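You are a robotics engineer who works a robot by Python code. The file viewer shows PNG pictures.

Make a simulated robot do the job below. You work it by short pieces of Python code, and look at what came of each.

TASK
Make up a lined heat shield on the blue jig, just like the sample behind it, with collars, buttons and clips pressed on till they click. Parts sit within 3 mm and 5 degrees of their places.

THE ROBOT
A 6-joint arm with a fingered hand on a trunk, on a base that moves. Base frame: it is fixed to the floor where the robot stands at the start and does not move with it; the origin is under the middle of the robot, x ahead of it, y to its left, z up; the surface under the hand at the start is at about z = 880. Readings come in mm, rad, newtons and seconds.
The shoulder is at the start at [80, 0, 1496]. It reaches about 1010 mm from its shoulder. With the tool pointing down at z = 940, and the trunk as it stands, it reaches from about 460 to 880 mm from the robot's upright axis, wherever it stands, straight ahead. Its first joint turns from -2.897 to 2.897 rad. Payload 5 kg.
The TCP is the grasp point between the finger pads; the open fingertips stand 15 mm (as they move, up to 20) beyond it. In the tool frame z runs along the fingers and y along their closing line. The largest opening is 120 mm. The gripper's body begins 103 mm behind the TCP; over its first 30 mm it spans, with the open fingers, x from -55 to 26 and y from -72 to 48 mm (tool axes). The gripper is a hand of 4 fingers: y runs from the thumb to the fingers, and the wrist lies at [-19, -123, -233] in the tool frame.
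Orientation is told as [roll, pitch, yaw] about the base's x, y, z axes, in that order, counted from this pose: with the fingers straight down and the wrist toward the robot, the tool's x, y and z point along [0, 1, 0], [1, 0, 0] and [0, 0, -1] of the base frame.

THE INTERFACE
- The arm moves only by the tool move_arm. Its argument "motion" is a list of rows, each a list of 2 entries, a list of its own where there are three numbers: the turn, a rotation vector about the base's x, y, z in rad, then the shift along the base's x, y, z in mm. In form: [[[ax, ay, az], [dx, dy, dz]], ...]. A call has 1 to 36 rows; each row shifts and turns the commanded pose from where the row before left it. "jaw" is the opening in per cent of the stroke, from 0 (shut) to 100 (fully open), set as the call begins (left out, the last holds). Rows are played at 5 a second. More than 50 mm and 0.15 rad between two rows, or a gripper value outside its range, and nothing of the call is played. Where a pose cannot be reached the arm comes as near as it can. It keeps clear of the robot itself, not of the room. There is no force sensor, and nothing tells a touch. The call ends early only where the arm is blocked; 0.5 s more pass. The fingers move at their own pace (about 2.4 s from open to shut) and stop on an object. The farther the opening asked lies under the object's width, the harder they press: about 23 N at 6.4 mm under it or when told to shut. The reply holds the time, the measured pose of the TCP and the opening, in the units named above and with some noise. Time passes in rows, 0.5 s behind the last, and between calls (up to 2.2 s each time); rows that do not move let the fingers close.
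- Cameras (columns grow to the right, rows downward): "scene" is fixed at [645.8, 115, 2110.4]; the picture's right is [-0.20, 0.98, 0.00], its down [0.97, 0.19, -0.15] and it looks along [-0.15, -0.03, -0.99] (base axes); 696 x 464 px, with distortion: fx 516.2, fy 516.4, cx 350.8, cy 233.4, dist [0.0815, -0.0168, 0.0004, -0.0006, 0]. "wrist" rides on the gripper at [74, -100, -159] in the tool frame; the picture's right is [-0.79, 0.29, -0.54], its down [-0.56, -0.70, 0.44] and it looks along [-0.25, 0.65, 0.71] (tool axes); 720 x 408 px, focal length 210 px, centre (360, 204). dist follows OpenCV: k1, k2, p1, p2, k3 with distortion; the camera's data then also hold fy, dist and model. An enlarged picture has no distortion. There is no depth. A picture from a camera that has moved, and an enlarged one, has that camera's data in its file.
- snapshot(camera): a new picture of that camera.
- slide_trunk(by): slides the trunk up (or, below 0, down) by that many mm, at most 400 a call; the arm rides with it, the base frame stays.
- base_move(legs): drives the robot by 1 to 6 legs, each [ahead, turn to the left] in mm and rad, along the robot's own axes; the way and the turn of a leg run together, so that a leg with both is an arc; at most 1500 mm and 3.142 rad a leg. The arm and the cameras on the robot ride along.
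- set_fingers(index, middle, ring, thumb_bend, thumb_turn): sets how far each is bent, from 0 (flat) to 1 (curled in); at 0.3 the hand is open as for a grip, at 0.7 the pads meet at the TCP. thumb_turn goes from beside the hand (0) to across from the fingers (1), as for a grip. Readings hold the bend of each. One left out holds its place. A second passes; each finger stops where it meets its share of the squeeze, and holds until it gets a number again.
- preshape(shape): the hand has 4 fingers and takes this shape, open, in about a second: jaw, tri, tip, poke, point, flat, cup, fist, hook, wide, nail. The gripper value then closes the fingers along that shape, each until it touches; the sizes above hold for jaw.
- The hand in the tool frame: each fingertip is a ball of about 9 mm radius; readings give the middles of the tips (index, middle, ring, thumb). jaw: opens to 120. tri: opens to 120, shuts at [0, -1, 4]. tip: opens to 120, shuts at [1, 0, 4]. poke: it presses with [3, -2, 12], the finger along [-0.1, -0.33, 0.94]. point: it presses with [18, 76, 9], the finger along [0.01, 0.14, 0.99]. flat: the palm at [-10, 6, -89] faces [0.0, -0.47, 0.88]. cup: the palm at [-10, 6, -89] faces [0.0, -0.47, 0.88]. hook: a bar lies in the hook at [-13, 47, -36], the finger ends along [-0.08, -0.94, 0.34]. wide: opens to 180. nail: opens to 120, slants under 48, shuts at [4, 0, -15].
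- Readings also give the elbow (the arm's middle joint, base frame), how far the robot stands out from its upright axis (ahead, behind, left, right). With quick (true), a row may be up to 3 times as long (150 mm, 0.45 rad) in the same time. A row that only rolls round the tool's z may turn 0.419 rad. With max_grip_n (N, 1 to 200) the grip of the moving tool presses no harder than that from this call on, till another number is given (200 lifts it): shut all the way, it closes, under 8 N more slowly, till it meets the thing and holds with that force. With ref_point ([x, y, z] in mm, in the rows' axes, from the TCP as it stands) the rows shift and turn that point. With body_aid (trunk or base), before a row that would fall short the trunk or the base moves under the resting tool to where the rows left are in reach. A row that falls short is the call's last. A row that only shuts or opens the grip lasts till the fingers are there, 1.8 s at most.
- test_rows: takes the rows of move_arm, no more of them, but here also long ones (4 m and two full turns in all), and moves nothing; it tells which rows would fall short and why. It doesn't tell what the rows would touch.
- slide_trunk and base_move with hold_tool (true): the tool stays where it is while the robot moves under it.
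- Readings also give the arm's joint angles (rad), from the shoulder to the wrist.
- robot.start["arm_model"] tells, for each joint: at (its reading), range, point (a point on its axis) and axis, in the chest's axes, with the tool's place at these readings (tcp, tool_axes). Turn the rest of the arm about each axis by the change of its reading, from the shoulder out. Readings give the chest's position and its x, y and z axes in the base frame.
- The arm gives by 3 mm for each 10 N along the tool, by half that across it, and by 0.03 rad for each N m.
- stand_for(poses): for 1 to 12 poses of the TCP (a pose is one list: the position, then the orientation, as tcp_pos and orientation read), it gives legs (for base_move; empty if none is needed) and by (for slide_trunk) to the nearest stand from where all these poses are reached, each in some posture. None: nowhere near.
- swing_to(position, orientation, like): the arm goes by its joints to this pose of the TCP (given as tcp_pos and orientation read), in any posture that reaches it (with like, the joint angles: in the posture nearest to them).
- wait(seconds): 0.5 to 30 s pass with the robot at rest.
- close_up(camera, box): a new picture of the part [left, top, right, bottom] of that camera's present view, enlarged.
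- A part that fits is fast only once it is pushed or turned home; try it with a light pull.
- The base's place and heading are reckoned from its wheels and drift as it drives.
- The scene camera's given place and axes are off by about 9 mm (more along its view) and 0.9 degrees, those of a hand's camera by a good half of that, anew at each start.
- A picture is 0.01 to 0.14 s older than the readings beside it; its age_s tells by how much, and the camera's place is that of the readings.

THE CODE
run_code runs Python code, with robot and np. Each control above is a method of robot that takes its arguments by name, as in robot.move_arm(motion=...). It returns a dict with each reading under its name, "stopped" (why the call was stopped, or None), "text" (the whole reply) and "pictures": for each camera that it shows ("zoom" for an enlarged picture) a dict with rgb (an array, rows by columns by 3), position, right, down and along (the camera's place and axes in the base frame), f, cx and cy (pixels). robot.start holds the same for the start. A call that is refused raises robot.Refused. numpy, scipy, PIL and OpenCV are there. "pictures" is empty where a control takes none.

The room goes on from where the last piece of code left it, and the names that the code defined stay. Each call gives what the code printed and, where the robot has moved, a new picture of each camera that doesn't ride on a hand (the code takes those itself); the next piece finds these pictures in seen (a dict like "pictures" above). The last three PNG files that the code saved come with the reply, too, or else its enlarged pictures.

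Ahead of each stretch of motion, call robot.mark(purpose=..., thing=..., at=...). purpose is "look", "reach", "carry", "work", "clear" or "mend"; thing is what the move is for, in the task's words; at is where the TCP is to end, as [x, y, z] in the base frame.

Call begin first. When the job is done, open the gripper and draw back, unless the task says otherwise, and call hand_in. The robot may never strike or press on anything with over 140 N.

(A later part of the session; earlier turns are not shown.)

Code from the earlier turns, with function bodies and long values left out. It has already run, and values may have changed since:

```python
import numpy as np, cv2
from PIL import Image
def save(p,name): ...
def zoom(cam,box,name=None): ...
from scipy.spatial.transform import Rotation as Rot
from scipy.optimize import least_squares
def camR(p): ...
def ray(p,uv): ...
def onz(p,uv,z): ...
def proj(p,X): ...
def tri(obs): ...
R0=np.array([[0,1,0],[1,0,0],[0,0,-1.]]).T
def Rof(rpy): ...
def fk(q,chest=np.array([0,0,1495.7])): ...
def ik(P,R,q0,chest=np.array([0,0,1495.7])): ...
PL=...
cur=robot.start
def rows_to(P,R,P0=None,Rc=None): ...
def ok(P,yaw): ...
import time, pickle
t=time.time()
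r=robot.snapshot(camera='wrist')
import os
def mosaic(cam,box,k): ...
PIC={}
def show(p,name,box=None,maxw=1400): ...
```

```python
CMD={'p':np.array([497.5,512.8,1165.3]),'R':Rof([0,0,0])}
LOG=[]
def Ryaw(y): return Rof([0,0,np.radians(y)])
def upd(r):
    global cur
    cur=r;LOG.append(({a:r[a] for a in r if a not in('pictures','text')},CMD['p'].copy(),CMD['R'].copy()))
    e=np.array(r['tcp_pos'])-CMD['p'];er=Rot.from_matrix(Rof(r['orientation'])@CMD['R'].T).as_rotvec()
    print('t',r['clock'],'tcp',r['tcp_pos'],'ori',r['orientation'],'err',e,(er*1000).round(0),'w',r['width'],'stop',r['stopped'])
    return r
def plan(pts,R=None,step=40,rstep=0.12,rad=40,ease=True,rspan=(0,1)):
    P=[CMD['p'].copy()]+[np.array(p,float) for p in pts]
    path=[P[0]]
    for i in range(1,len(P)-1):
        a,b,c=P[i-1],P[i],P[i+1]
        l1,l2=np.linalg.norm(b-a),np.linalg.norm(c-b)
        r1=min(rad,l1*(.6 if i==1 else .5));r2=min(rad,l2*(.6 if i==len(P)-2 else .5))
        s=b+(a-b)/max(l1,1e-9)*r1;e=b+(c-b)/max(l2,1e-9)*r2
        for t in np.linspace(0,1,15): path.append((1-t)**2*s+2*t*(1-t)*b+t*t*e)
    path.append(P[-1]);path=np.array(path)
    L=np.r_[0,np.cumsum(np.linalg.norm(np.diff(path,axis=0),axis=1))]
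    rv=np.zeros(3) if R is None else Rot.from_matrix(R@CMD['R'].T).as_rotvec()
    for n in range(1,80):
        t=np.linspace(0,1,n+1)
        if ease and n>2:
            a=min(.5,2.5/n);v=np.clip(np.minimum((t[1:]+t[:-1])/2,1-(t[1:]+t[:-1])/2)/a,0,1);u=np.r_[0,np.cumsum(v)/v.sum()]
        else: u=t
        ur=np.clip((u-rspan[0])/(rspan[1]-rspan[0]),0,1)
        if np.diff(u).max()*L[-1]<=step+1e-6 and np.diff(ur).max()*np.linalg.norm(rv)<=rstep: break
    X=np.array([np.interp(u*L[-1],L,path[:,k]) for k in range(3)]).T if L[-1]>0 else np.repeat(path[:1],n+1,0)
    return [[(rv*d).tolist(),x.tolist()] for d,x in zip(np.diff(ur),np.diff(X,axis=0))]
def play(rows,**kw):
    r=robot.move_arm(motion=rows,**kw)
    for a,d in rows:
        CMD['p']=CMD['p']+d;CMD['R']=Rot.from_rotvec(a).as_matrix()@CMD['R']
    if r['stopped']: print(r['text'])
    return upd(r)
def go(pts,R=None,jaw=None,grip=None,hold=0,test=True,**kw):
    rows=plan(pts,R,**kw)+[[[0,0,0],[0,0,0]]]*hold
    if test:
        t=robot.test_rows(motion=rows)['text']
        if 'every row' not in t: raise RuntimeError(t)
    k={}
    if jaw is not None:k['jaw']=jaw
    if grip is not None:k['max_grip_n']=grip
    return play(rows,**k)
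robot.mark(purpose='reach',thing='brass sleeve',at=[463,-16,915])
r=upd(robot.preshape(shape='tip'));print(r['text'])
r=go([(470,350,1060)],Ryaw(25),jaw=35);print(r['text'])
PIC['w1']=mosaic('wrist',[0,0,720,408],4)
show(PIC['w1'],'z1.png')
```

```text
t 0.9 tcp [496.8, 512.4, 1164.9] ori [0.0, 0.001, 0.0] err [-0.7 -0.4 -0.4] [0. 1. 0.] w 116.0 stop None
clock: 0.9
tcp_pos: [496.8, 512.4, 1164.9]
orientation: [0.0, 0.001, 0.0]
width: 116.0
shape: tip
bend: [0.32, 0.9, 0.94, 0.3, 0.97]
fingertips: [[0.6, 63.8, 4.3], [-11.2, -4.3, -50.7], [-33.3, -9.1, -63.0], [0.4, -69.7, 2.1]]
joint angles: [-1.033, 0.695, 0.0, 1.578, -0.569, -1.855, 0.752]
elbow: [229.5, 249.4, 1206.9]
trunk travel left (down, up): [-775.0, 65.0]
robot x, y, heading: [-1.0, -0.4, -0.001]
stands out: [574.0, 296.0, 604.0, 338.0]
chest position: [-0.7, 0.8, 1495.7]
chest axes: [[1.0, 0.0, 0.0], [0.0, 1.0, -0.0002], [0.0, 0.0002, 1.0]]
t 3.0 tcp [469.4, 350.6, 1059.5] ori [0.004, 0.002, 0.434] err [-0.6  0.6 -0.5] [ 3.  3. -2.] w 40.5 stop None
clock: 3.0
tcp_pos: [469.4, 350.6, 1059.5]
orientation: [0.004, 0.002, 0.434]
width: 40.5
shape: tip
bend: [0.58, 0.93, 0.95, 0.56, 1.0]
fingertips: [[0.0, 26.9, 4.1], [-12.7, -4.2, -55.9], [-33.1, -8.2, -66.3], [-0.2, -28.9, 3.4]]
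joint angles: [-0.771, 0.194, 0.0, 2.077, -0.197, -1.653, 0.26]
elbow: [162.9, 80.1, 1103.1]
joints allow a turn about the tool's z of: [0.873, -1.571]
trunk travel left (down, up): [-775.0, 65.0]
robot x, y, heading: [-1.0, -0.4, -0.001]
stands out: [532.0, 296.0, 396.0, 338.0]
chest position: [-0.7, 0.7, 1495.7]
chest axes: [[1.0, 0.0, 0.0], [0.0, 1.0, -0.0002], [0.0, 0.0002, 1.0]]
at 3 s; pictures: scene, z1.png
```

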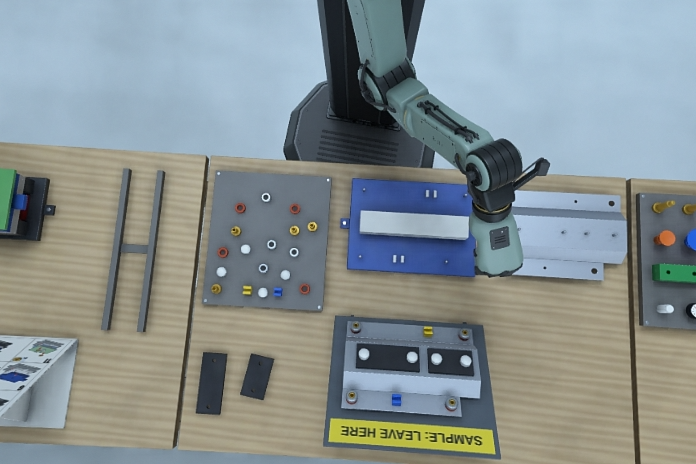

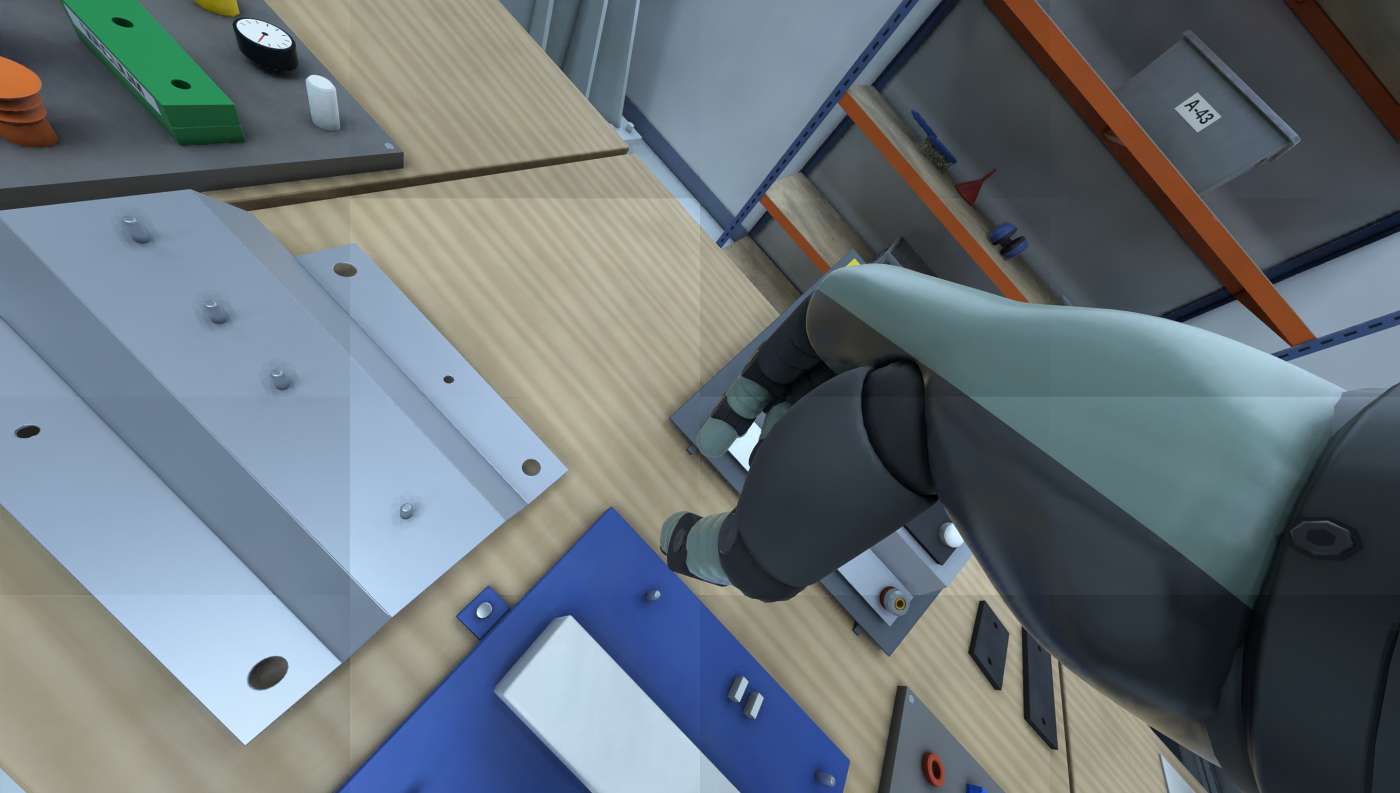

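```python
r=go([(462,150,1010)],Ryaw(55))
PIC['w2']=mosaic('wrist',[0,0,720,408],4)
show(PIC['w2'],'z1.png')
PIC['s2']=mosaic('scene',[485,180,640,290],6)
show(PIC['s2'],'z2.png')
```

```text
t 5.1 tcp [462.4, 150.5, 1008.8] ori [0.001, 0.0, 0.957] err [ 0.4  0.5 -1.2] [ 1.  1. -3.] w 41.2 stop None
at 5 s; pictures: scene, z1.png, z2.png
```

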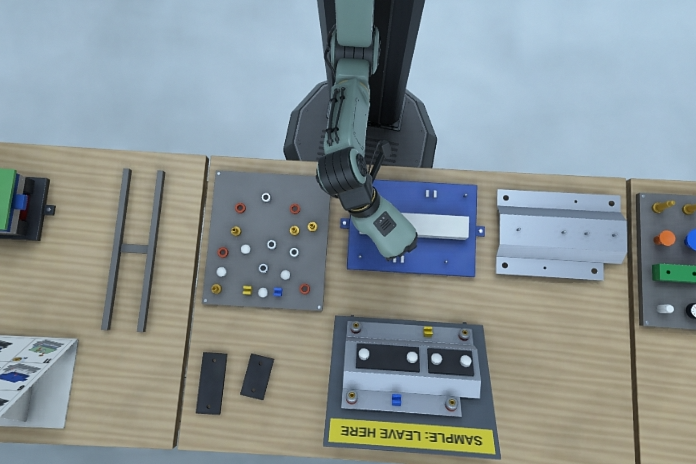

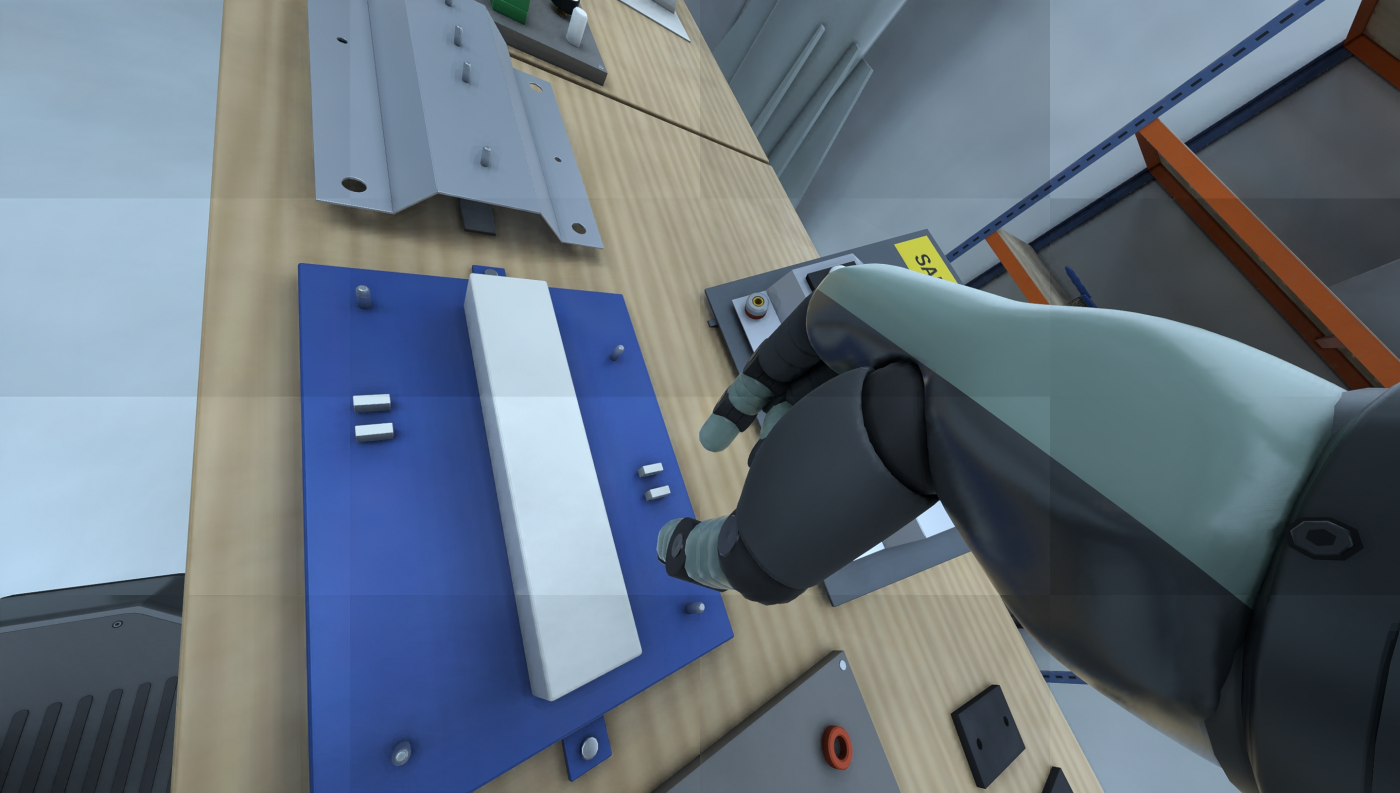

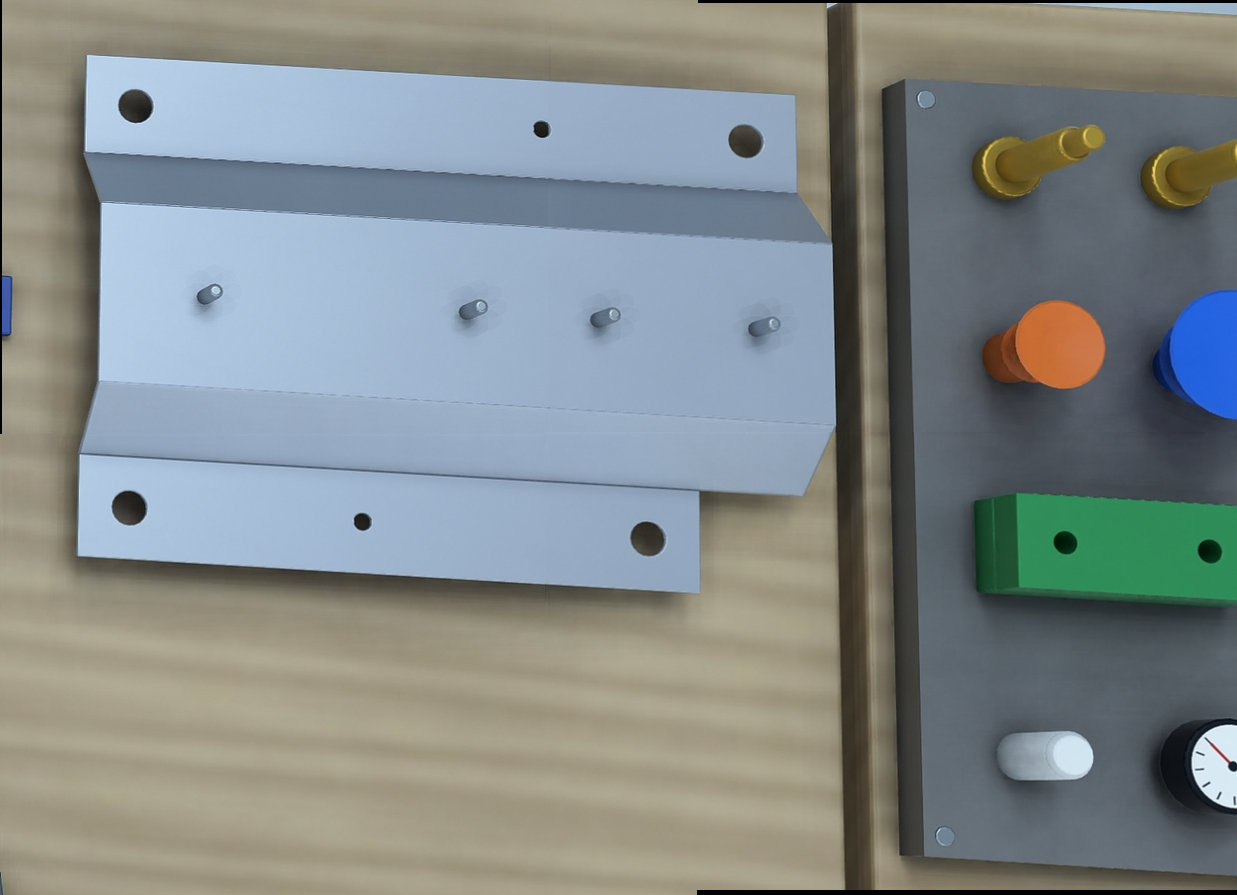

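```python
r=go([(463,-20,985)],Ryaw(75))
PIC['w3']=mosaic('wrist',[0,0,720,408],4)
show(PIC['w3'],'z1.png')
```

```text
t 6.9 tcp [463.4, -19.7, 983.9] ori [-0.002, -0.003, 1.302] err [ 0.4  0.3 -1.1] [ 2. -3. -7.] w 41.2 stop None
at 7 s; pictures: scene, z1.png
```

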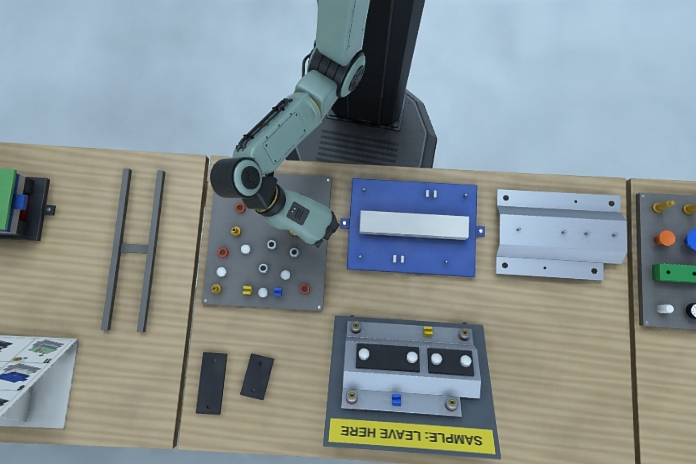

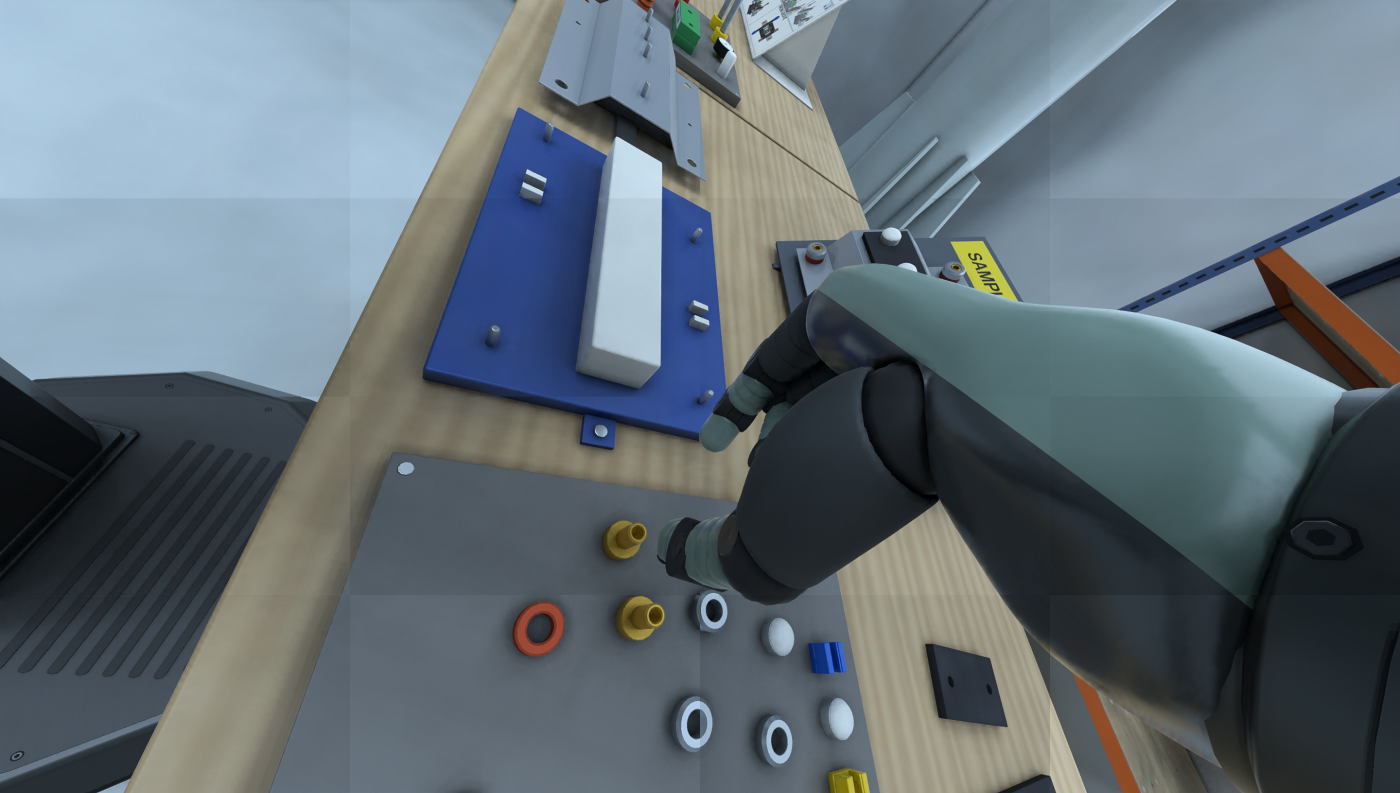

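```python
SC={'s0':0.5237560793,'s2':1.0,'w0':1400/2880,'w1':1400/2880,'w2':1400/2880,'w3':1400/2880}
man={
 'h1':{'s2':(135,106),'w1':(268,673),'w2':(354,185),'w3':(561,84)},
 'h2':{'s2':(129,508),'w1':(531,467),'w2':(579,228),'w3':(691,163)},
 'h4':{'s2':(648,539),'w0':(391,175),'w1':(345,269),'w2':(536,87)},
 'k1':{'s2':(542,129),'w1':(27,431),'w2':(342,40)},
 'k2':{'s2':(363,522),'w0':(527,215),'w1':(448,379),'w2':(558,159)},
 'scrR':{'s0':(936,253),'w0':(638,360),'w1':(484,610)},
 'scrL':{'s0':(512,228),'w2':(590,748),'w3':(601,431)},
 'tsNR':{'s0':(461,93),'w3':(406,468)},
 'tsFR':{'s0':(433,490),'w2':(843,665)},
 'jNR':{'s0':(925,110),'w2':(299,264),'w3':(519,108)},
 'jFR':{'s0':(918,393),'w1':(611,508),'w2':(623,295),'w3':(711,212)},
 'jFL':{'s0':(520,370),'w0':(874,291),'w1':(849,763),'w2':(733,636)},
 'pinA':{'s0':(573,122),'w2':(402,757),'w3':(495,330)},
 'pinB':{'s0':(889,140),'w2':(362,289),'w3':(550,125)},
 'pinC':{'s0':(561,331),'w0':(870,317),'w1':(831,782),'w2':(701,607),'w3':(710,393)},
 'pinD':{'s0':(830,348),'w0':(737,277),'w1':(656,596),'w2':(621,348),'w3':(700,231)},
 'sl3':{'s0':(410,235),'w3':(638,533)},
 'sl2':{'s0':(353,247),'w3':(655,615)},
 'r2':{'s0':(357,182),'w3':(539,629)},
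 'r4':{'s0':(388,433),'w1':(936,770),'w2':(841,747)},
 'c2':{'s0':(285,294),'w3':(695,725)},
 'c4':{'s0':(259,368),'w3':(778,742)},
 'pS1':{'s0':(251,663),'w2':(979,744),'w3':(951,682)},
 'pS2':{'s0':(230,745),'w2':(1006,721),'w3':(990,689)},
}
CAL={'s':np.zeros(6),'w':np.zeros(6)}
DP={}
def corr(p,cal=None,dp=None):
    cal=CAL if cal is None else cal
    c=cal['s' if p['cam']=='scene' else 'w']
    Rc=camR(p).T;U,_,Vt=np.linalg.svd(Rc);Rc=U@Vt
    pos=p['position']+Rc@c[:3];Rn=Rc@Rot.from_rotvec(c[3:]/1000).as_matrix()
    if dp is not None:
        pos=pos+dp[:3];Rn=Rot.from_rotvec(dp[3:]/1000).as_matrix()@Rn
    q=dict(p);q.update(position=pos,right=Rn[:,0],down=Rn[:,1],along=Rn[:,2]);return q
def C(k): return corr(PIC[k],dp=DP.get(k))
names=list(man)
X0=np.array([tri([(PIC[k],np.array(v)/SC[k]) for k,v in man[n].items()])[0] for n in names])
def f(x):
    cal={'s':x[:6],'w':x[6:12]};X=x[12:].reshape(-1,3);res=[x[:6]/[9,9,15,16,16,16],x[6:12]/[4,4,4,8,8,8]]
    cams={k:corr(PIC[k],cal) for k in SC}
    for n,P in zip(names,X):
        for k,v in man[n].items(): res.append((proj(cams[k],P)-np.array(v)/SC[k])/1.5)
    return np.concatenate(res)
s=least_squares(f,np.r_[np.zeros(12),X0.ravel()],loss='soft_l1')
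print(s.x[:6],s.x[6:12],np.sqrt(np.mean(s.fun[12:]**2))*1.5)
cov=np.linalg.inv(s.jac.T@s.jac);print(np.sqrt(np.diag(cov))[:12])
CAL={'s':s.x[:6].copy(),'w':s.x[6:12].copy()}
PT={n:P for n,P in zip(names,s.x[12:].reshape(-1,3))}
for n in names: print(n,PT[n],{k:(proj(C(k),PT[n])-np.array(v)/SC[k]).round(1).tolist() for k,v in man[n].items()})
```

```text
[-13.03  -3.     6.01   1.94  -3.49  12.48] [ 1.73 -1.    0.39 -1.72 -2.24  5.39] 1.2158028211056986
[5.69 6.49 5.35 5.41 4.21 4.39 3.1  2.86 3.36 2.48 2.46 4.78]
h1 [308.92 403.35 904.8 ] {'s2': [-0.4, 1.3], 'w1': [-1.1, 1.0], 'w2': [2.6, -1.2], 'w3': [-0.0, 1.6]}
h2 [467.58 423.44 906.39] {'s2': [0.8, 0.0], 'w1': [-0.8, 3.1], 'w2': [0.9, -0.3], 'w3': [1.7, 0.8]}
h4 [442.13 622.62 905.33] {'s2': [0.3, -0.2], 'w0': [0.7, -3.0], 'w1': [-2.0, 3.2], 'w2': [0.6, -0.6]}
k1 [288.48 563.46 903.71] {'s2': [-0.1, 2.1], 'w1': [-0.9, 0.8], 'w2': [2.5, -0.0]}
k2 [456.07 513.13 906.07] {'s2': [0.3, -0.3], 'w0': [0.3, -1.9], 'w1': [-0.9, 2.9], 'w2': [0.8, -0.5]}
scrR [395.45 360.82 891.81] {'s0': [1.1, 0.3], 'w0': [0.9, -3.8], 'w1': [-0.8, 2.1]}
scrL [435.83  39.18 893.76] {'s0': [-1.3, -1.4], 'w2': [0.8, -1.0], 'w3': [-0.8, 0.1]}
tsNR [341.16 -18.52 897.97] {'s0': [-0.6, 1.4], 'w3': [-0.5, -0.5]}
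tsFR [641.46  19.3  900.04] {'s0': [-0.7, -0.3], 'w2': [-0.0, -0.6]}
jNR [287.7  334.52 895.46] {'s0': [-1.1, 0.5], 'w2': [0.4, -2.0], 'w3': [-3.6, 0.5]}
jFR [504.32 361.36 899.31] {'s0': [0.4, 0.5], 'w1': [1.0, 0.8], 'w2': [-0.6, -3.0], 'w3': [-0.6, 1.3]}
jFL [542.08  65.84 899.19] {'s0': [-0.8, -0.5], 'w0': [-1.1, 0.9], 'w1': [-0.1, -0.1], 'w2': [0.8, -0.5]}
pinA [351.27  69.99 915.17] {'s0': [-2.4, -0.9], 'w2': [1.0, -0.7], 'w3': [-2.8, -0.5]}
pinB [320.42 308.25 913.68] {'s0': [0.5, -1.0], 'w2': [1.4, 0.3], 'w3': [-1.2, -0.4]}
pinC [509.53  91.11 915.46] {'s0': [-0.1, 0.1], 'w0': [0.3, -1.9], 'w1': [0.0, 1.5], 'w2': [-0.7, -1.0], 'w3': [0.4, 0.6]}
pinD [484.74 289.26 914.07] {'s0': [0.5, -0.5], 'w0': [1.4, -2.2], 'w1': [-0.3, 0.1], 'w2': [-0.0, 0.3], 'w3': [-0.7, -0.0]}
sl3 [460.96 -31.89 926.01] {'s0': [0.2, -0.1], 'w3': [0.1, 0.1]}
sl2 [477.49 -71.19 926.04] {'s0': [1.4, -0.2], 'w3': [0.2, 0.6]}
r2 [425.13 -82.01 904.95] {'s0': [-0.1, 0.0], 'w3': [-0.0, -0.1]}
r4 [607.08 -21.   906.55] {'s0': [-0.5, 0.8], 'w1': [0.1, 2.6], 'w2': [-0.2, -1.2]}
c2 [ 519.26 -117.86  905.67] {'s0': [-0.5, -0.0], 'w3': [-0.0, -0.2]}
c4 [ 577.32 -124.92  906.41] {'s0': [0.1, 0.0], 'w3': [0.0, 0.1]}
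pS1 [788.66 -86.59 896.48] {'s0': [1.0, -0.4], 'w2': [-1.3, -0.5], 'w3': [1.9, 2.3]}
pS2 [847.93 -89.09 897.51] {'s0': [1.0, -0.3], 'w2': [-1.3, -0.5], 'w3': [1.7, 2.6]}
at 7 s; pictures: none, as the robot has not moved
```

```python
def crop(p,X,half_mm=20,size=300,draw=None):
    u=proj(p,X);d=(camR(p)@(np.array(X)-p['position']))[2];h=half_mm*p['f']/d
    s=size/(2*h)
    M=np.array([[s,0,-(u[0]-h)*s+.5*s-.5],[0,s,-(u[1]-h)*s+.5*s-.5]])
    im=cv2.warpAffine(p['rgb'],M,(size,size),flags=cv2.INTER_CUBIC)
    if draw is not None:
        for P,col in draw:
            for Q in P:
                v=((proj(p,Q) if len(Q)==3 else np.array(Q))-(u-h))*s-.5
                cv2.circle(im,(int(round(v[0]*16)),int(round(v[1]*16))),12,col,-1,cv2.LINE_AA,4)
    return im
def grid(ims,name,n=4):
    h,w=ims[0].shape[:2];ims=list(ims)+[np.zeros_like(ims[0])]*(-len(ims)%n)
    Image.fromarray(np.vstack([np.hstack(ims[i:i+n]) for i in range(0,len(ims),n)])).save(name)
w3=C('w3');s0=C('s0');w2=C('w2')
grid([crop(w3,PT['sl3']-[0,0,12],25,340),crop(w3,PT['sl2']-[0,0,12],25,340),crop(w3,PT['r2'],25,340),crop(w3,PT['c2'],25,340),
      crop(w3,PT['pinA']-[0,0,8],20,340),crop(w2,PT['pinA']-[0,0,8],20,340),crop(w2,PT['pinB']-[0,0,8],20,340),crop(w2,PT['pinC']-[0,0,8],20,340),
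      crop(s0,PT['sl3'],25,340),crop(s0,PT['pinA'],20,340),crop(s0,PT['pinB'],20,340),crop(s0,PT['c2'],25,340)],'z1.png')
show(PIC['w3'],'z2.png',[1500,1200,1900,1632])
```

```text
at 7 s; pictures: z1.png, z2.png
```

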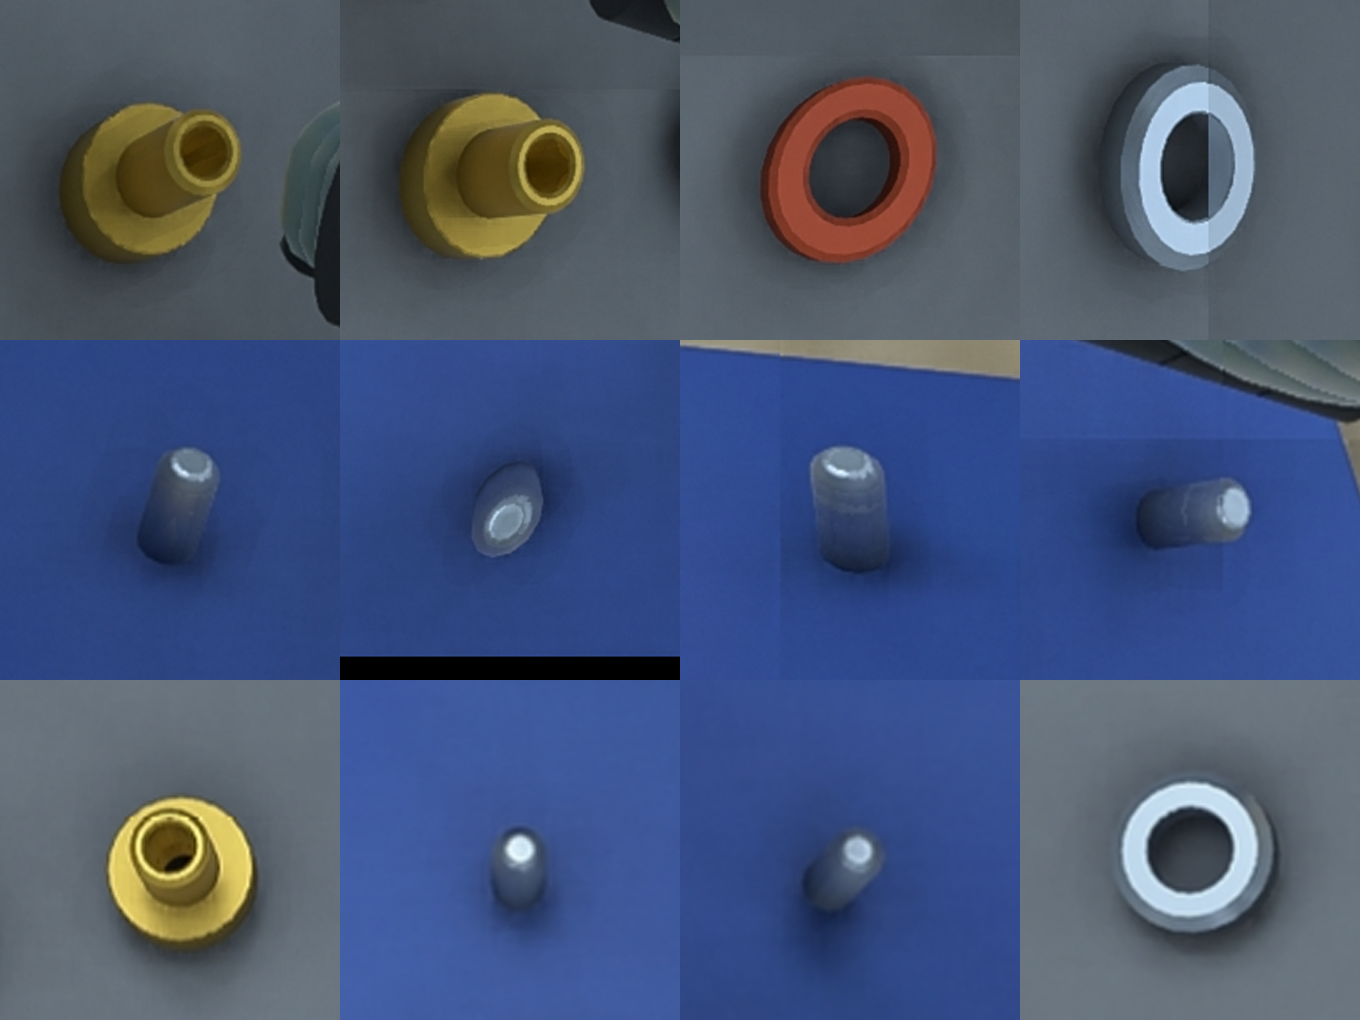

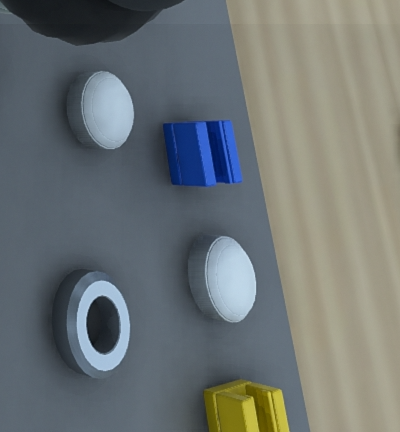

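```python
from scipy import ndimage as ndi
def projN(p,X):
    c=(np.array(X,float)-p['position'])@camR(p).T
    return np.stack([p['f']*c[...,0]/c[...,2]+p['cx'],p['f']*c[...,1]/c[...,2]+p['cy']],-1)
def samp(p,X):
    u=projN(p,X)-.5;sh=u.shape[:-1]
    u=u.reshape(-1,sh[-1],2).astype(np.float32)
    return cv2.remap(p['rgb'],u[...,0],u[...,1],cv2.INTER_CUBIC).astype(float).reshape(*sh,3)
def rect(p,X,half=20,ppm=8,yaw=0):
    g=(np.arange(int(2*half*ppm))+.5)/ppm-half
    a,b=np.meshgrid(g,g,indexing='ij');c,s=np.cos(yaw),np.sin(yaw)
    return samp(p,np.stack([X[0]+c*a-s*b,X[1]+s*a+c*b,np.full_like(a,X[2])],-1))
def fitc(p,X,r,coarse=2.0,win=.7,pol=0,arc=None,fixr=False):
    X=np.array(X,float);th=np.linspace(0,2*np.pi,72,endpoint=False)
    if arc is not None: th=np.radians(np.linspace(arc[0],arc[1],60))
    n=np.stack([np.cos(th),np.sin(th),0*th],-1)
    def gr(a):
        return np.linalg.norm(a,axis=-1) if pol==0 else np.maximum(0,-pol*a.sum(-1))/1.7
    if coarse>0:
        g=np.arange(-coarse,coarse+.01,.2);o=np.stack(np.meshgrid(g,g,[0.],indexing='ij'),-1).reshape(-1,1,3)
        d=gr(samp(p,X+o+n*(r+.3))-samp(p,X+o+n*(r-.3)))
        X=X+o[np.argmax(np.sqrt(d).sum(1)),0]
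    for it in range(3):
        t=np.arange(-win-.4,win+.401,.04)
        v=samp(p,X+n[:,None,:]*(r+t)[None,:,None])
        d=gr(ndi.gaussian_filter1d(v,4,axis=1,order=1,mode='nearest'))[:,10:-10];t=t[10:-10]
        k=d.argmax(1);w=d.max(1);good=(k>0)&(k<len(t)-1)&(w>.25*np.median(w))
        E=(X+n*(r+t[k])[:,None])[good]
        if len(E)<8: return None
        s=least_squares(lambda x:np.linalg.norm(E[:,:2]-x[:2],axis=1)-(r if fixr else x[2]),[X[0],X[1],r],loss='cauchy',f_scale=.1)
        X[:2]=s.x[:2];r=r if fixr else s.x[2]
    return dict(X=X,r=r,uv=proj(p,X),q=float(np.mean(np.abs(s.fun)<.2)*good.mean()),E=E)
RAD={'h':(7,-1),'k':(3.4,-1),'ts':(3.4,1),'pin':(1.8,1),'sl':(3.9,-1),'r':(6.7,-1),'c':(6.4,-1),'pS':(4.2,0),'scr':(4.5,1)}
def kind(n):
    for k in ['ts','pin','sl','pS','scr','h','k','r','c']:
        if n.startswith(k): return k
OBS={};ims=[]
for n in names:
    if n[0]=='j' or n[:2]=='pS':continue
    r0,pol=RAD[kind(n)]
    for k,v in man[n].items():
        p=C(k);X=onz(p,np.array(v)/SC[k],PT[n][2])
        o=fitc(p,X,r0,coarse=1.2,pol=pol)
        if o is None: print(n,k,'none');continue
        OBS[n,k]=o
        im=crop(p,X,max(6,r0*1.7),140,[(o['E'][::2],(255,0,0))]);cv2.putText(im,f"{n} {k} {o['r']:.1f} {o['q']:.1f}",(2,12),0,.42,(0,255,0));ims.append(im)
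grid(ims,'z1.png',10)
```

```text
at 7 s; pictures: z1.png
```

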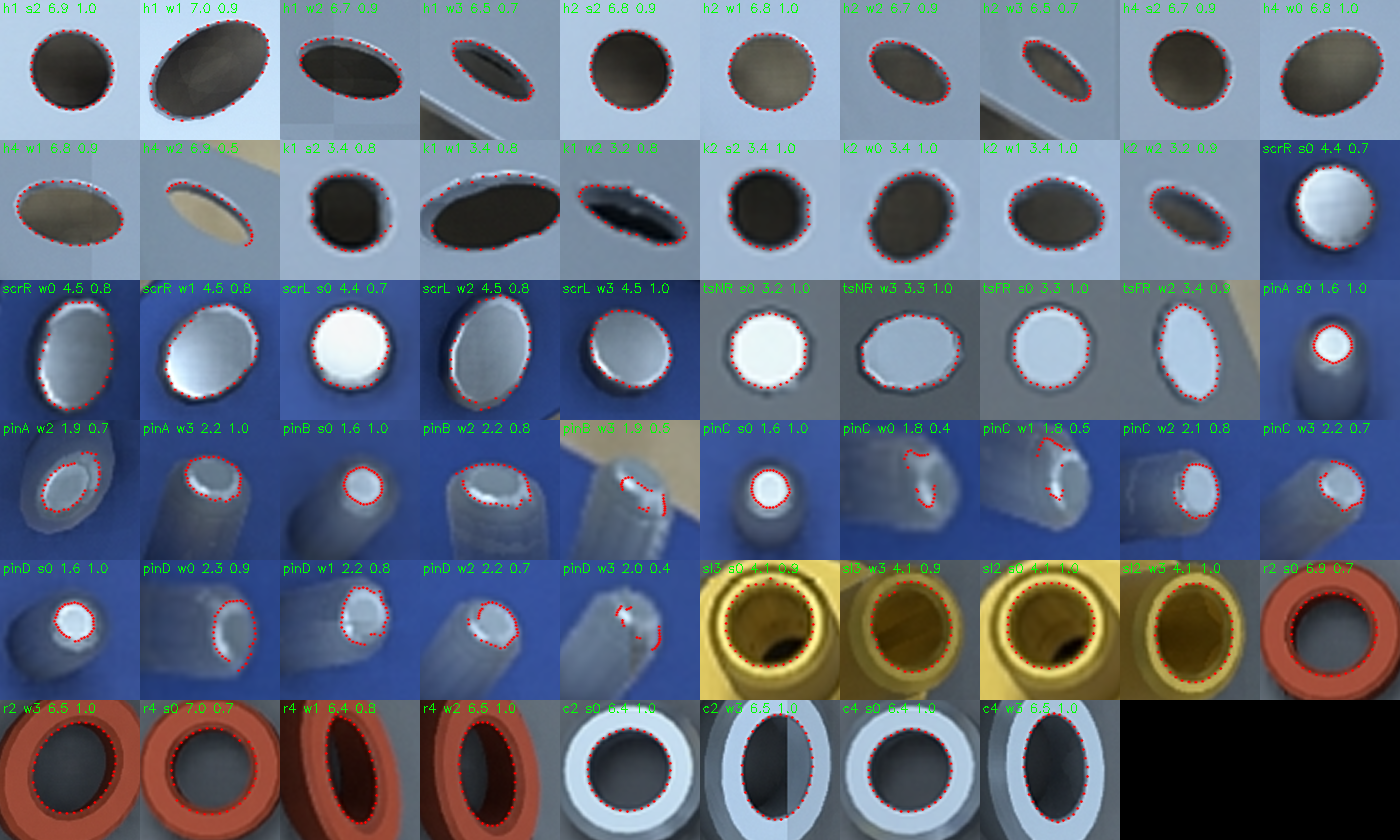

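```python
s0=C('s0');s2=C('s2')
for n,uv,z in [('sl1',(169,249),926),('sl4',(108,433),926),('c1',(267,147),906),('c3',(355,318),906),('tsNL',(122,74),898),('tsFL',(81,468),898)]:
    PT[n]=onz(s0,np.array(uv)/SC['s0'],z)
PT['h3']=onz(s2,(746,141),904)
GOOD={}
RAD.update(h=(6.8,-1),sl=(4.1,-1),c=(6.45,-1),ts=(3.3,1),scr=(4.45,1))
def inside(p,X,m=15):
    c=camR(p)@(X-p['position'])
    if c[2]<20: return False
    u=proj(p,X);return m<u[0]<p['rgb'].shape[1]-m and m<u[1]<p['rgb'].shape[0]-m
def harvest(k,ns,coarse=1.5,qmin=.75):
    p=C(k);ims=[]
    for n in ns:
        if not inside(p,PT[n]):continue
        d=PT[n]-p['position']
        if -d[2]/np.linalg.norm(d)<.5: continue
        r0,pol=RAD[kind(n)]
        o=fitc(p,PT[n],r0,coarse=coarse,pol=pol)
        if o is None or o['q']<qmin or abs(o['r']-r0)>.25 or np.linalg.norm(o['X']-PT[n])>coarse*1.6: continue
        GOOD[n,k]=o['uv']
        im=crop(p,o['X'],max(6,r0*1.7),140,[(o['E'][::2],(255,0,0))]);cv2.putText(im,f"{n} {k} {o['r']:.1f} {o['q']:.1f}",(2,12),0,.42,(0,255,0));ims.append(im)
    return ims
FE=[n for n in PT if kind(n) in('h','k','ts','sl','c','scr')]
ims=[]
for k in PIC: ims+=harvest(k,FE,qmin=.65)
grid(ims,'z1.png',10)
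# straight edges
def fitl(p,A,B,win=1.5,n=40,pol=0):
    A=np.array(A,float);B=np.array(B,float);d=(B-A)/np.linalg.norm(B-A);nn=np.array([-d[1],d[0],0])
    base=A+np.linspace(.04,.96,n)[:,None]*(B-A)
    base=np.array([b for b in base if inside(p,b,25)])
    if len(base)<6:return None
    t=np.arange(-win-.5,win+.501,.05)
    v=samp(p,base[:,None,:]+nn*t[None,:,None])
    g=ndi.gaussian_filter1d(v,4,axis=1,order=1,mode='nearest')
    g=(np.linalg.norm(g,axis=-1) if pol==0 else np.maximum(0,pol*g.sum(-1)))[:,10:-10];t=t[10:-10]
    k=g.argmax(1);good=(k>0)&(k<len(t)-1)
    s_=((base-A)@d)[good];off=t[k][good]
    if len(off)<6:return None
    s=least_squares(lambda x:x[0]+x[1]*s_/100-off,[np.median(off),0],loss='cauchy',f_scale=.08)
    inl=np.abs(s.fun)<.2
    if inl.sum()<5:return None
    e=[A+d*q+nn*(s.x[0]+s.x[1]*q/100) for q in (s_[inl].min(),s_[inl].max())]
    return dict(e=e,uv=[proj(p,x) for x in e],q=inl.sum()/len(base),n=int(inl.sum()))
def bundle(extra=None,sp=.25,sr=.8,verbose=True):
    ns=sorted({n for n,k in GOOD if sum(1 for a,b in GOOD if a==n)>=2})
    ks=sorted({k for n,k in GOOD if PIC[k]['cam']=='wrist' and n in ns})
    grp={}
    for n in ns:
        g=kind(n);g={'k':'h'}.get(g,g)
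        if g in('h','ts','sl','c','scr'): grp.setdefault(g,[]).append(ns.index(n))
    allk=sorted({k for n,k in GOOD});ob={k:[(ns.index(n),uv) for (n,kk),uv in GOOD.items() if kk==k and n in ns] for k in allk}
    ob={k:(np.array([a for a,b in v]),np.array([b for a,b in v])) for k,v in ob.items() if v}
    lite={k:{a:b for a,b in PIC[k].items() if a not in('rgb','state')} for k in ob}
    def f(x):
        cal={'s':x[:6],'w':x[6:12]};dp=x[12:12+6*len(ks)].reshape(-1,6);X=x[12+6*len(ks):].reshape(-1,3)
        res=[x[:6]/[9,9,15,12,12,12],x[6:12]/[3,3,3,6,6,6],(dp/[sp,sp,sp,sr,sr,sr]).ravel()]
        for g,i in grp.items(): res.append((X[i,2]-X[i,2].mean())/(.3 if g=='h' else .1))
        for k,(i,uv) in ob.items():
            c=corr(lite[k],cal,dp[ks.index(k)] if k in ks else None)
            res.append(((projN(c,X[i])-uv)/(.35 if k[0]=='s' else .4*c['f']/841)).ravel())
        return np.concatenate(res)
    x0=np.r_[CAL['s'],CAL['w'],np.concatenate([DP.get(k,np.zeros(6)) for k in ks]),np.concatenate([PT[n] for n in ns])]
    s=least_squares(f,x0,loss='soft_l1',f_scale=1.5,x_scale='jac')
    sd=np.sqrt(np.diag(np.linalg.inv(s.jac.T@s.jac)))
    CAL['s']=s.x[:6].copy();CAL['w']=s.x[6:12].copy()
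    for i,k in enumerate(ks):DP[k]=s.x[12+6*i:18+6*i].copy()
    for n,P in zip(ns,s.x[12+6*len(ks):].reshape(-1,3)):PT[n]=P.copy()
    print('cost',s.cost,len(s.fun)-len(x0));print(CAL,sd[:12])
    if verbose:
        for k in ks:print(k,DP[k])
        for n in ns:print(n,PT[n],{k:(proj(C(k),PT[n])-uv).round(1).tolist() for (a,k),uv in GOOD.items() if a==n})
bundle()
```

```text
cost 16.845505410001106 56
{'s': array([-5.43, -6.85,  3.68, -1.41, -8.98, 10.26]), 'w': array([ 1.53, -0.5 ,  1.32, -0.79, -6.54,  8.28])} [2.72 2.9  4.46 2.24 2.24 3.8  2.46 2.29 2.6  2.27 2.13 3.21]
w0 [ 0.11 -0.07  0.08 -0.38 -0.53  0.02]
w1 [-0.52 -0.02 -0.16 -0.66  1.49  0.12]
w2 [ 0.39  0.39 -0.1   2.65 -0.03  0.4 ]
w3 [-0.07 -0.2   0.18 -0.33  0.11 -0.62]
c2 [ 519.68 -117.52  904.11] {'s0': [0.1, 0.1], 'w3': [-0.0, 0.1]}
c3 [527.87 -61.66 904.11] {'s0': [0.1, 0.0], 'w3': [-0.0, 0.1]}
c4 [ 577.98 -124.71  904.1 ] {'s0': [0.0, -0.1], 'w3': [0.1, 0.0]}
h1 [307.82 404.14 905.62] {'s0': [0.1, -0.1], 'w1': [0.1, 0.0], 'w2': [0.0, -0.1], 's2': [-0.0, 0.0]}
h2 [466.67 424.65 905.75] {'s0': [0.2, -0.2], 'w1': [0.0, 0.0], 'w2': [0.2, 0.3], 's2': [-0.0, 0.0]}
h3 [277.12 642.29 905.74] {'s0': [-0.2, 0.1], 's2': [0.1, -0.1]}
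h4 [440.99 623.13 905.9 ] {'w0': [-0.1, -0.1], 'w1': [0.0, 0.2], 's2': [-0.0, -0.0]}
k1 [287.37 562.95 905.66] {'s0': [-0.0, 0.0], 'w1': [0.0, 0.0], 'w2': [-0.1, -0.1], 's2': [0.0, 0.0]}
k2 [455.08 514.11 905.76] {'s0': [0.0, 0.0], 'w0': [0.3, -0.0], 'w1': [-0.4, -0.1], 'w2': [-0.0, 0.1], 's2': [-0.1, 0.1]}
scrL [435.68  40.46 890.75] {'s0': [-0.1, -0.2], 'w2': [0.1, -0.1], 'w3': [-0.0, 0.0]}
scrR [394.26 361.97 890.77] {'s0': [-0.1, 0.1], 'w0': [0.0, 0.0], 'w1': [-0.1, -0.0]}
sl2 [477.22 -71.28 924.44] {'s0': [0.1, -0.1], 'w3': [0.1, 0.1]}
sl3 [460.35 -31.51 924.46] {'s0': [0.1, 0.0], 'w3': [-0.0, 0.1]}
tsFR [641.88  20.61 896.17] {'s0': [-0.1, 0.1], 'w1': [0.0, 0.1], 'w2': [-0.2, -0.1]}
tsNR [340.33 -18.42 896.14] {'s0': [-0.3, 0.1], 'w3': [-0.0, -0.3]}
at 7 s; pictures: z1.png
```

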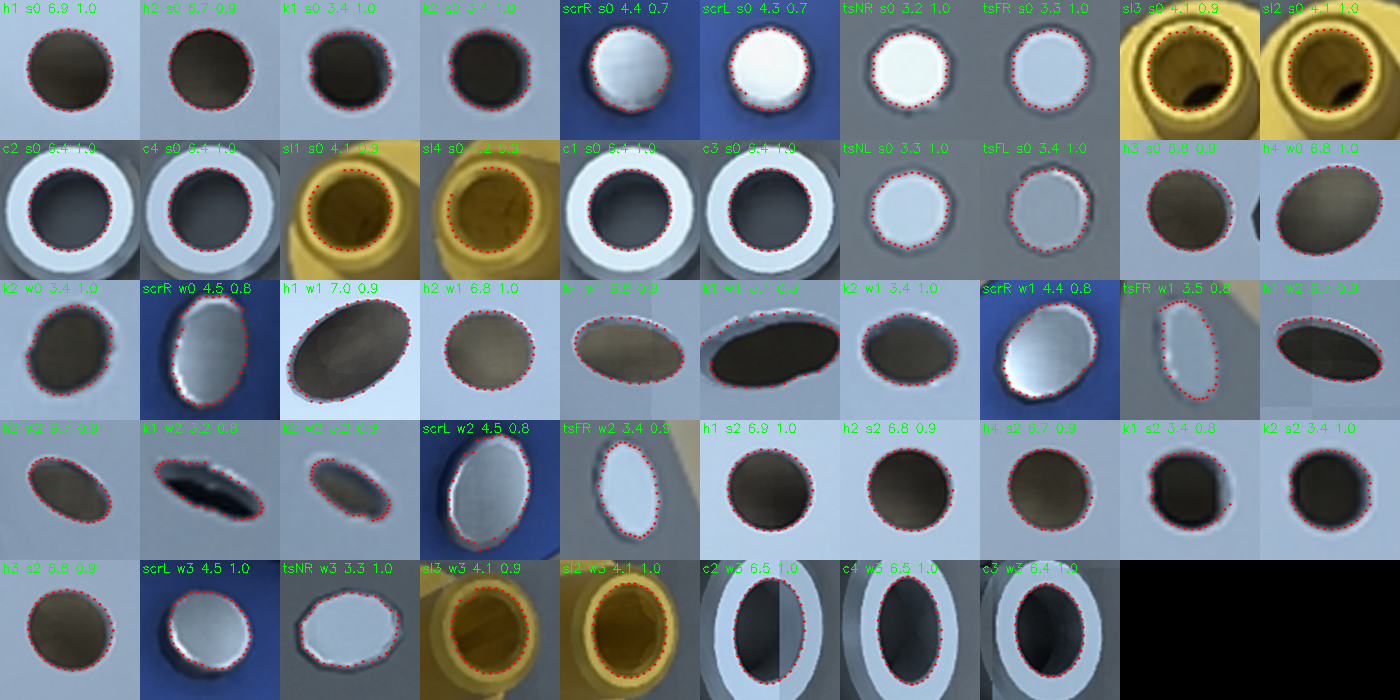

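```python
def toolpose(st): return np.array(st['tcp_pos']),Rof(st['orientation'])
def sph(p,X,r,n=40):
    d=X-p['position'];d/=np.linalg.norm(d);a=np.cross(d,[0,0,1.]);a/=np.linalg.norm(a);b=np.cross(d,a)
    return [X+r*(a*np.cos(t)+b*np.sin(t)) for t in np.linspace(0,2*np.pi,n,endpoint=False)]
ims=[]
for k in ['w1','w3']:
    p=corr(PIC[k]);st=PIC[k]['state'];t,R=toolpose(st)
    print(R.T@(PIC[k]['position']-t),R.T@(p['position']-t))
    ft=[t+R@np.array(st['fingertips'][i]) for i in (0,3)]
    ims.append(crop(p,t,50,700,[(sph(p,x,9),(255,0,0)) for x in ft]+[([t],(0,255,0))]))
grid(ims,'z1.png',2)
z=zoom('scene',[280,190,396,267],'z2.png')
```

```text
[  72.64  -99.77 -160.71] [  71.38  -98.12 -160.82]
[  73.13 -100.04 -158.85] [  71.87  -98.39 -158.96]
at 7 s; pictures: z1.png, z2.png
```

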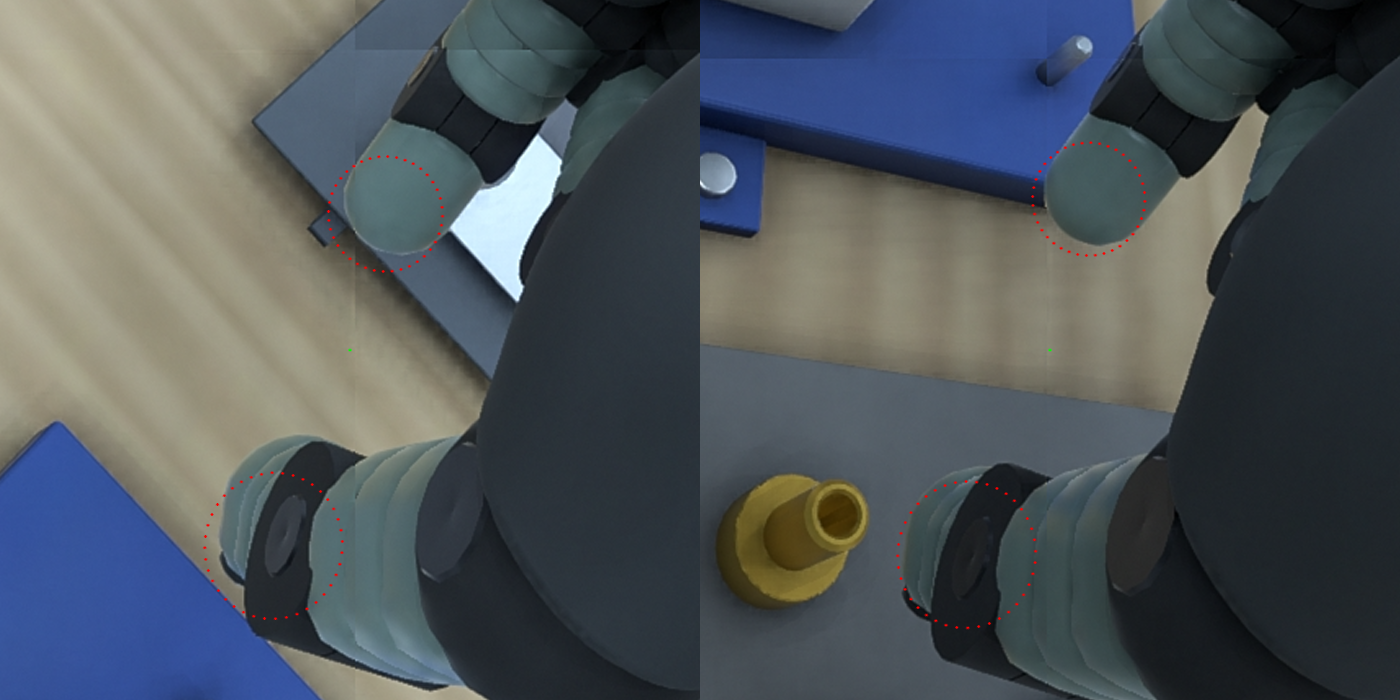

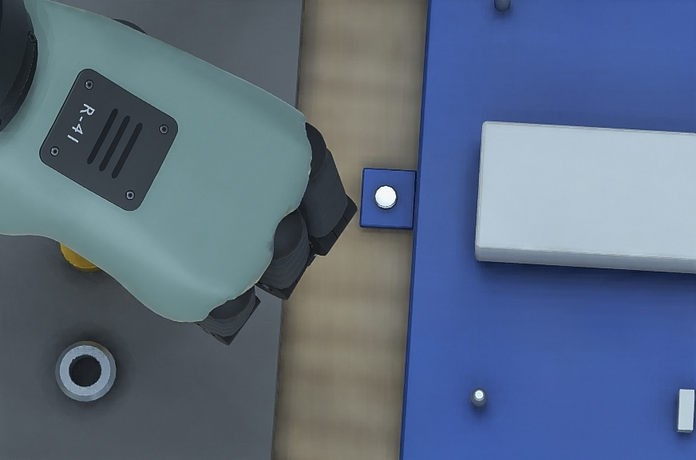

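```python
t,R=toolpose(robot.start);w=robot.start['pictures']['wrist']
MP=R.T@(w['position']-t);MR=R.T@camR(w).T
print(MP,MR.T.round(4).tolist())
def tool_from_cam(p):
    R=camR(p).T@np.linalg.inv(MR);U,_,Vt=np.linalg.svd(R);R=U@Vt
    return p['position']-R@MP,R
def rpy(R): return Rot.from_matrix(R@R0.T).as_euler('xyz')
for k in ['w0','w1','w2','w3']:
    t,R=tool_from_cam(PIC[k]);print(k,t,rpy(R)*1000,PIC[k]['state']['tcp_pos'],PIC[k]['state']['orientation'])
p=robot.close_up(camera='wrist',box=[270,238,450,340])['pictures']['zoom'];t,R=tool_from_cam(p);print(t,rpy(R)*1000,p['age_s'])
r=upd(robot.wait(seconds=0.5));print(r['text'])
p=robot.close_up(camera='wrist',box=[270,238,450,340])['pictures']['zoom'];t,R=tool_from_cam(p);print(t,rpy(R)*1000,p['age_s'])
save(p,'z1.png')
```

```text
[  75.3  -100.36 -159.5 ] [[-0.7893, 0.2879, -0.5424], [-0.56, -0.6998, 0.4435], [-0.252, 0.6538, 0.7135]]
w0 [ 497.   512.4 1164.8] [-0.  1. -0.] [497.0, 512.4, 1164.8] [0.0, 0.001, 0.0]
w1 [ 471.12  348.91 1060.67] [  6.12   0.73 434.71] [469.4, 350.6, 1059.5] [0.004, 0.002, 0.434]
w2 [ 463.48  148.5  1009.15] [ -1.17   2.4  957.38] [462.4, 150.5, 1008.8] [0.001, 0.0, 0.957]
w3 [465.62 -20.08 983.22] [  -3.41   -1.59 1303.6 ] [463.4, -19.7, 983.9] [-0.002, -0.003, 1.302]
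[465.62 -20.08 983.22] [  -3.41   -1.59 1303.6 ] 0.031
t 7.4 tcp [463.5, -19.5, 984.1] ori [-0.004, 0.001, 1.303] err [ 0.5  0.5 -0.9] [-2. -4. -6.] w 41.2 stop None
clock: 7.4
tcp_pos: [463.5, -19.5, 984.1]
orientation: [-0.004, 0.001, 1.303]
width: 41.2
shape: tip
bend: [0.56, 0.93, 0.95, 0.56, 1.0]
fingertips: [[-0.3, 30.9, 5.4], [-12.7, -4.2, -55.9], [-33.7, -8.7, -65.0], [0.0, -30.2, 4.1]]
joint angles: [0.37, 0.093, 0.0, 1.96, 0.721, -2.007, -1.344]
elbow: [151.4, -27.9, 1090.9]
trunk travel left (down, up): [-775.0, 65.0]
robot x, y, heading: [-1.0, -0.4, -0.001]
stands out: [527.0, 296.0, 338.0, 338.0]
chest position: [-0.7, 0.5, 1495.7]
chest axes: [[1.0, 0.0, 0.0], [0.0, 1.0, 0.0], [0.0, 0.0, 1.0]]
[465.69 -19.82 983.77] [  -2.84    0.4  1303.03] 0.042
at 7 s; pictures: scene, z1.png
```

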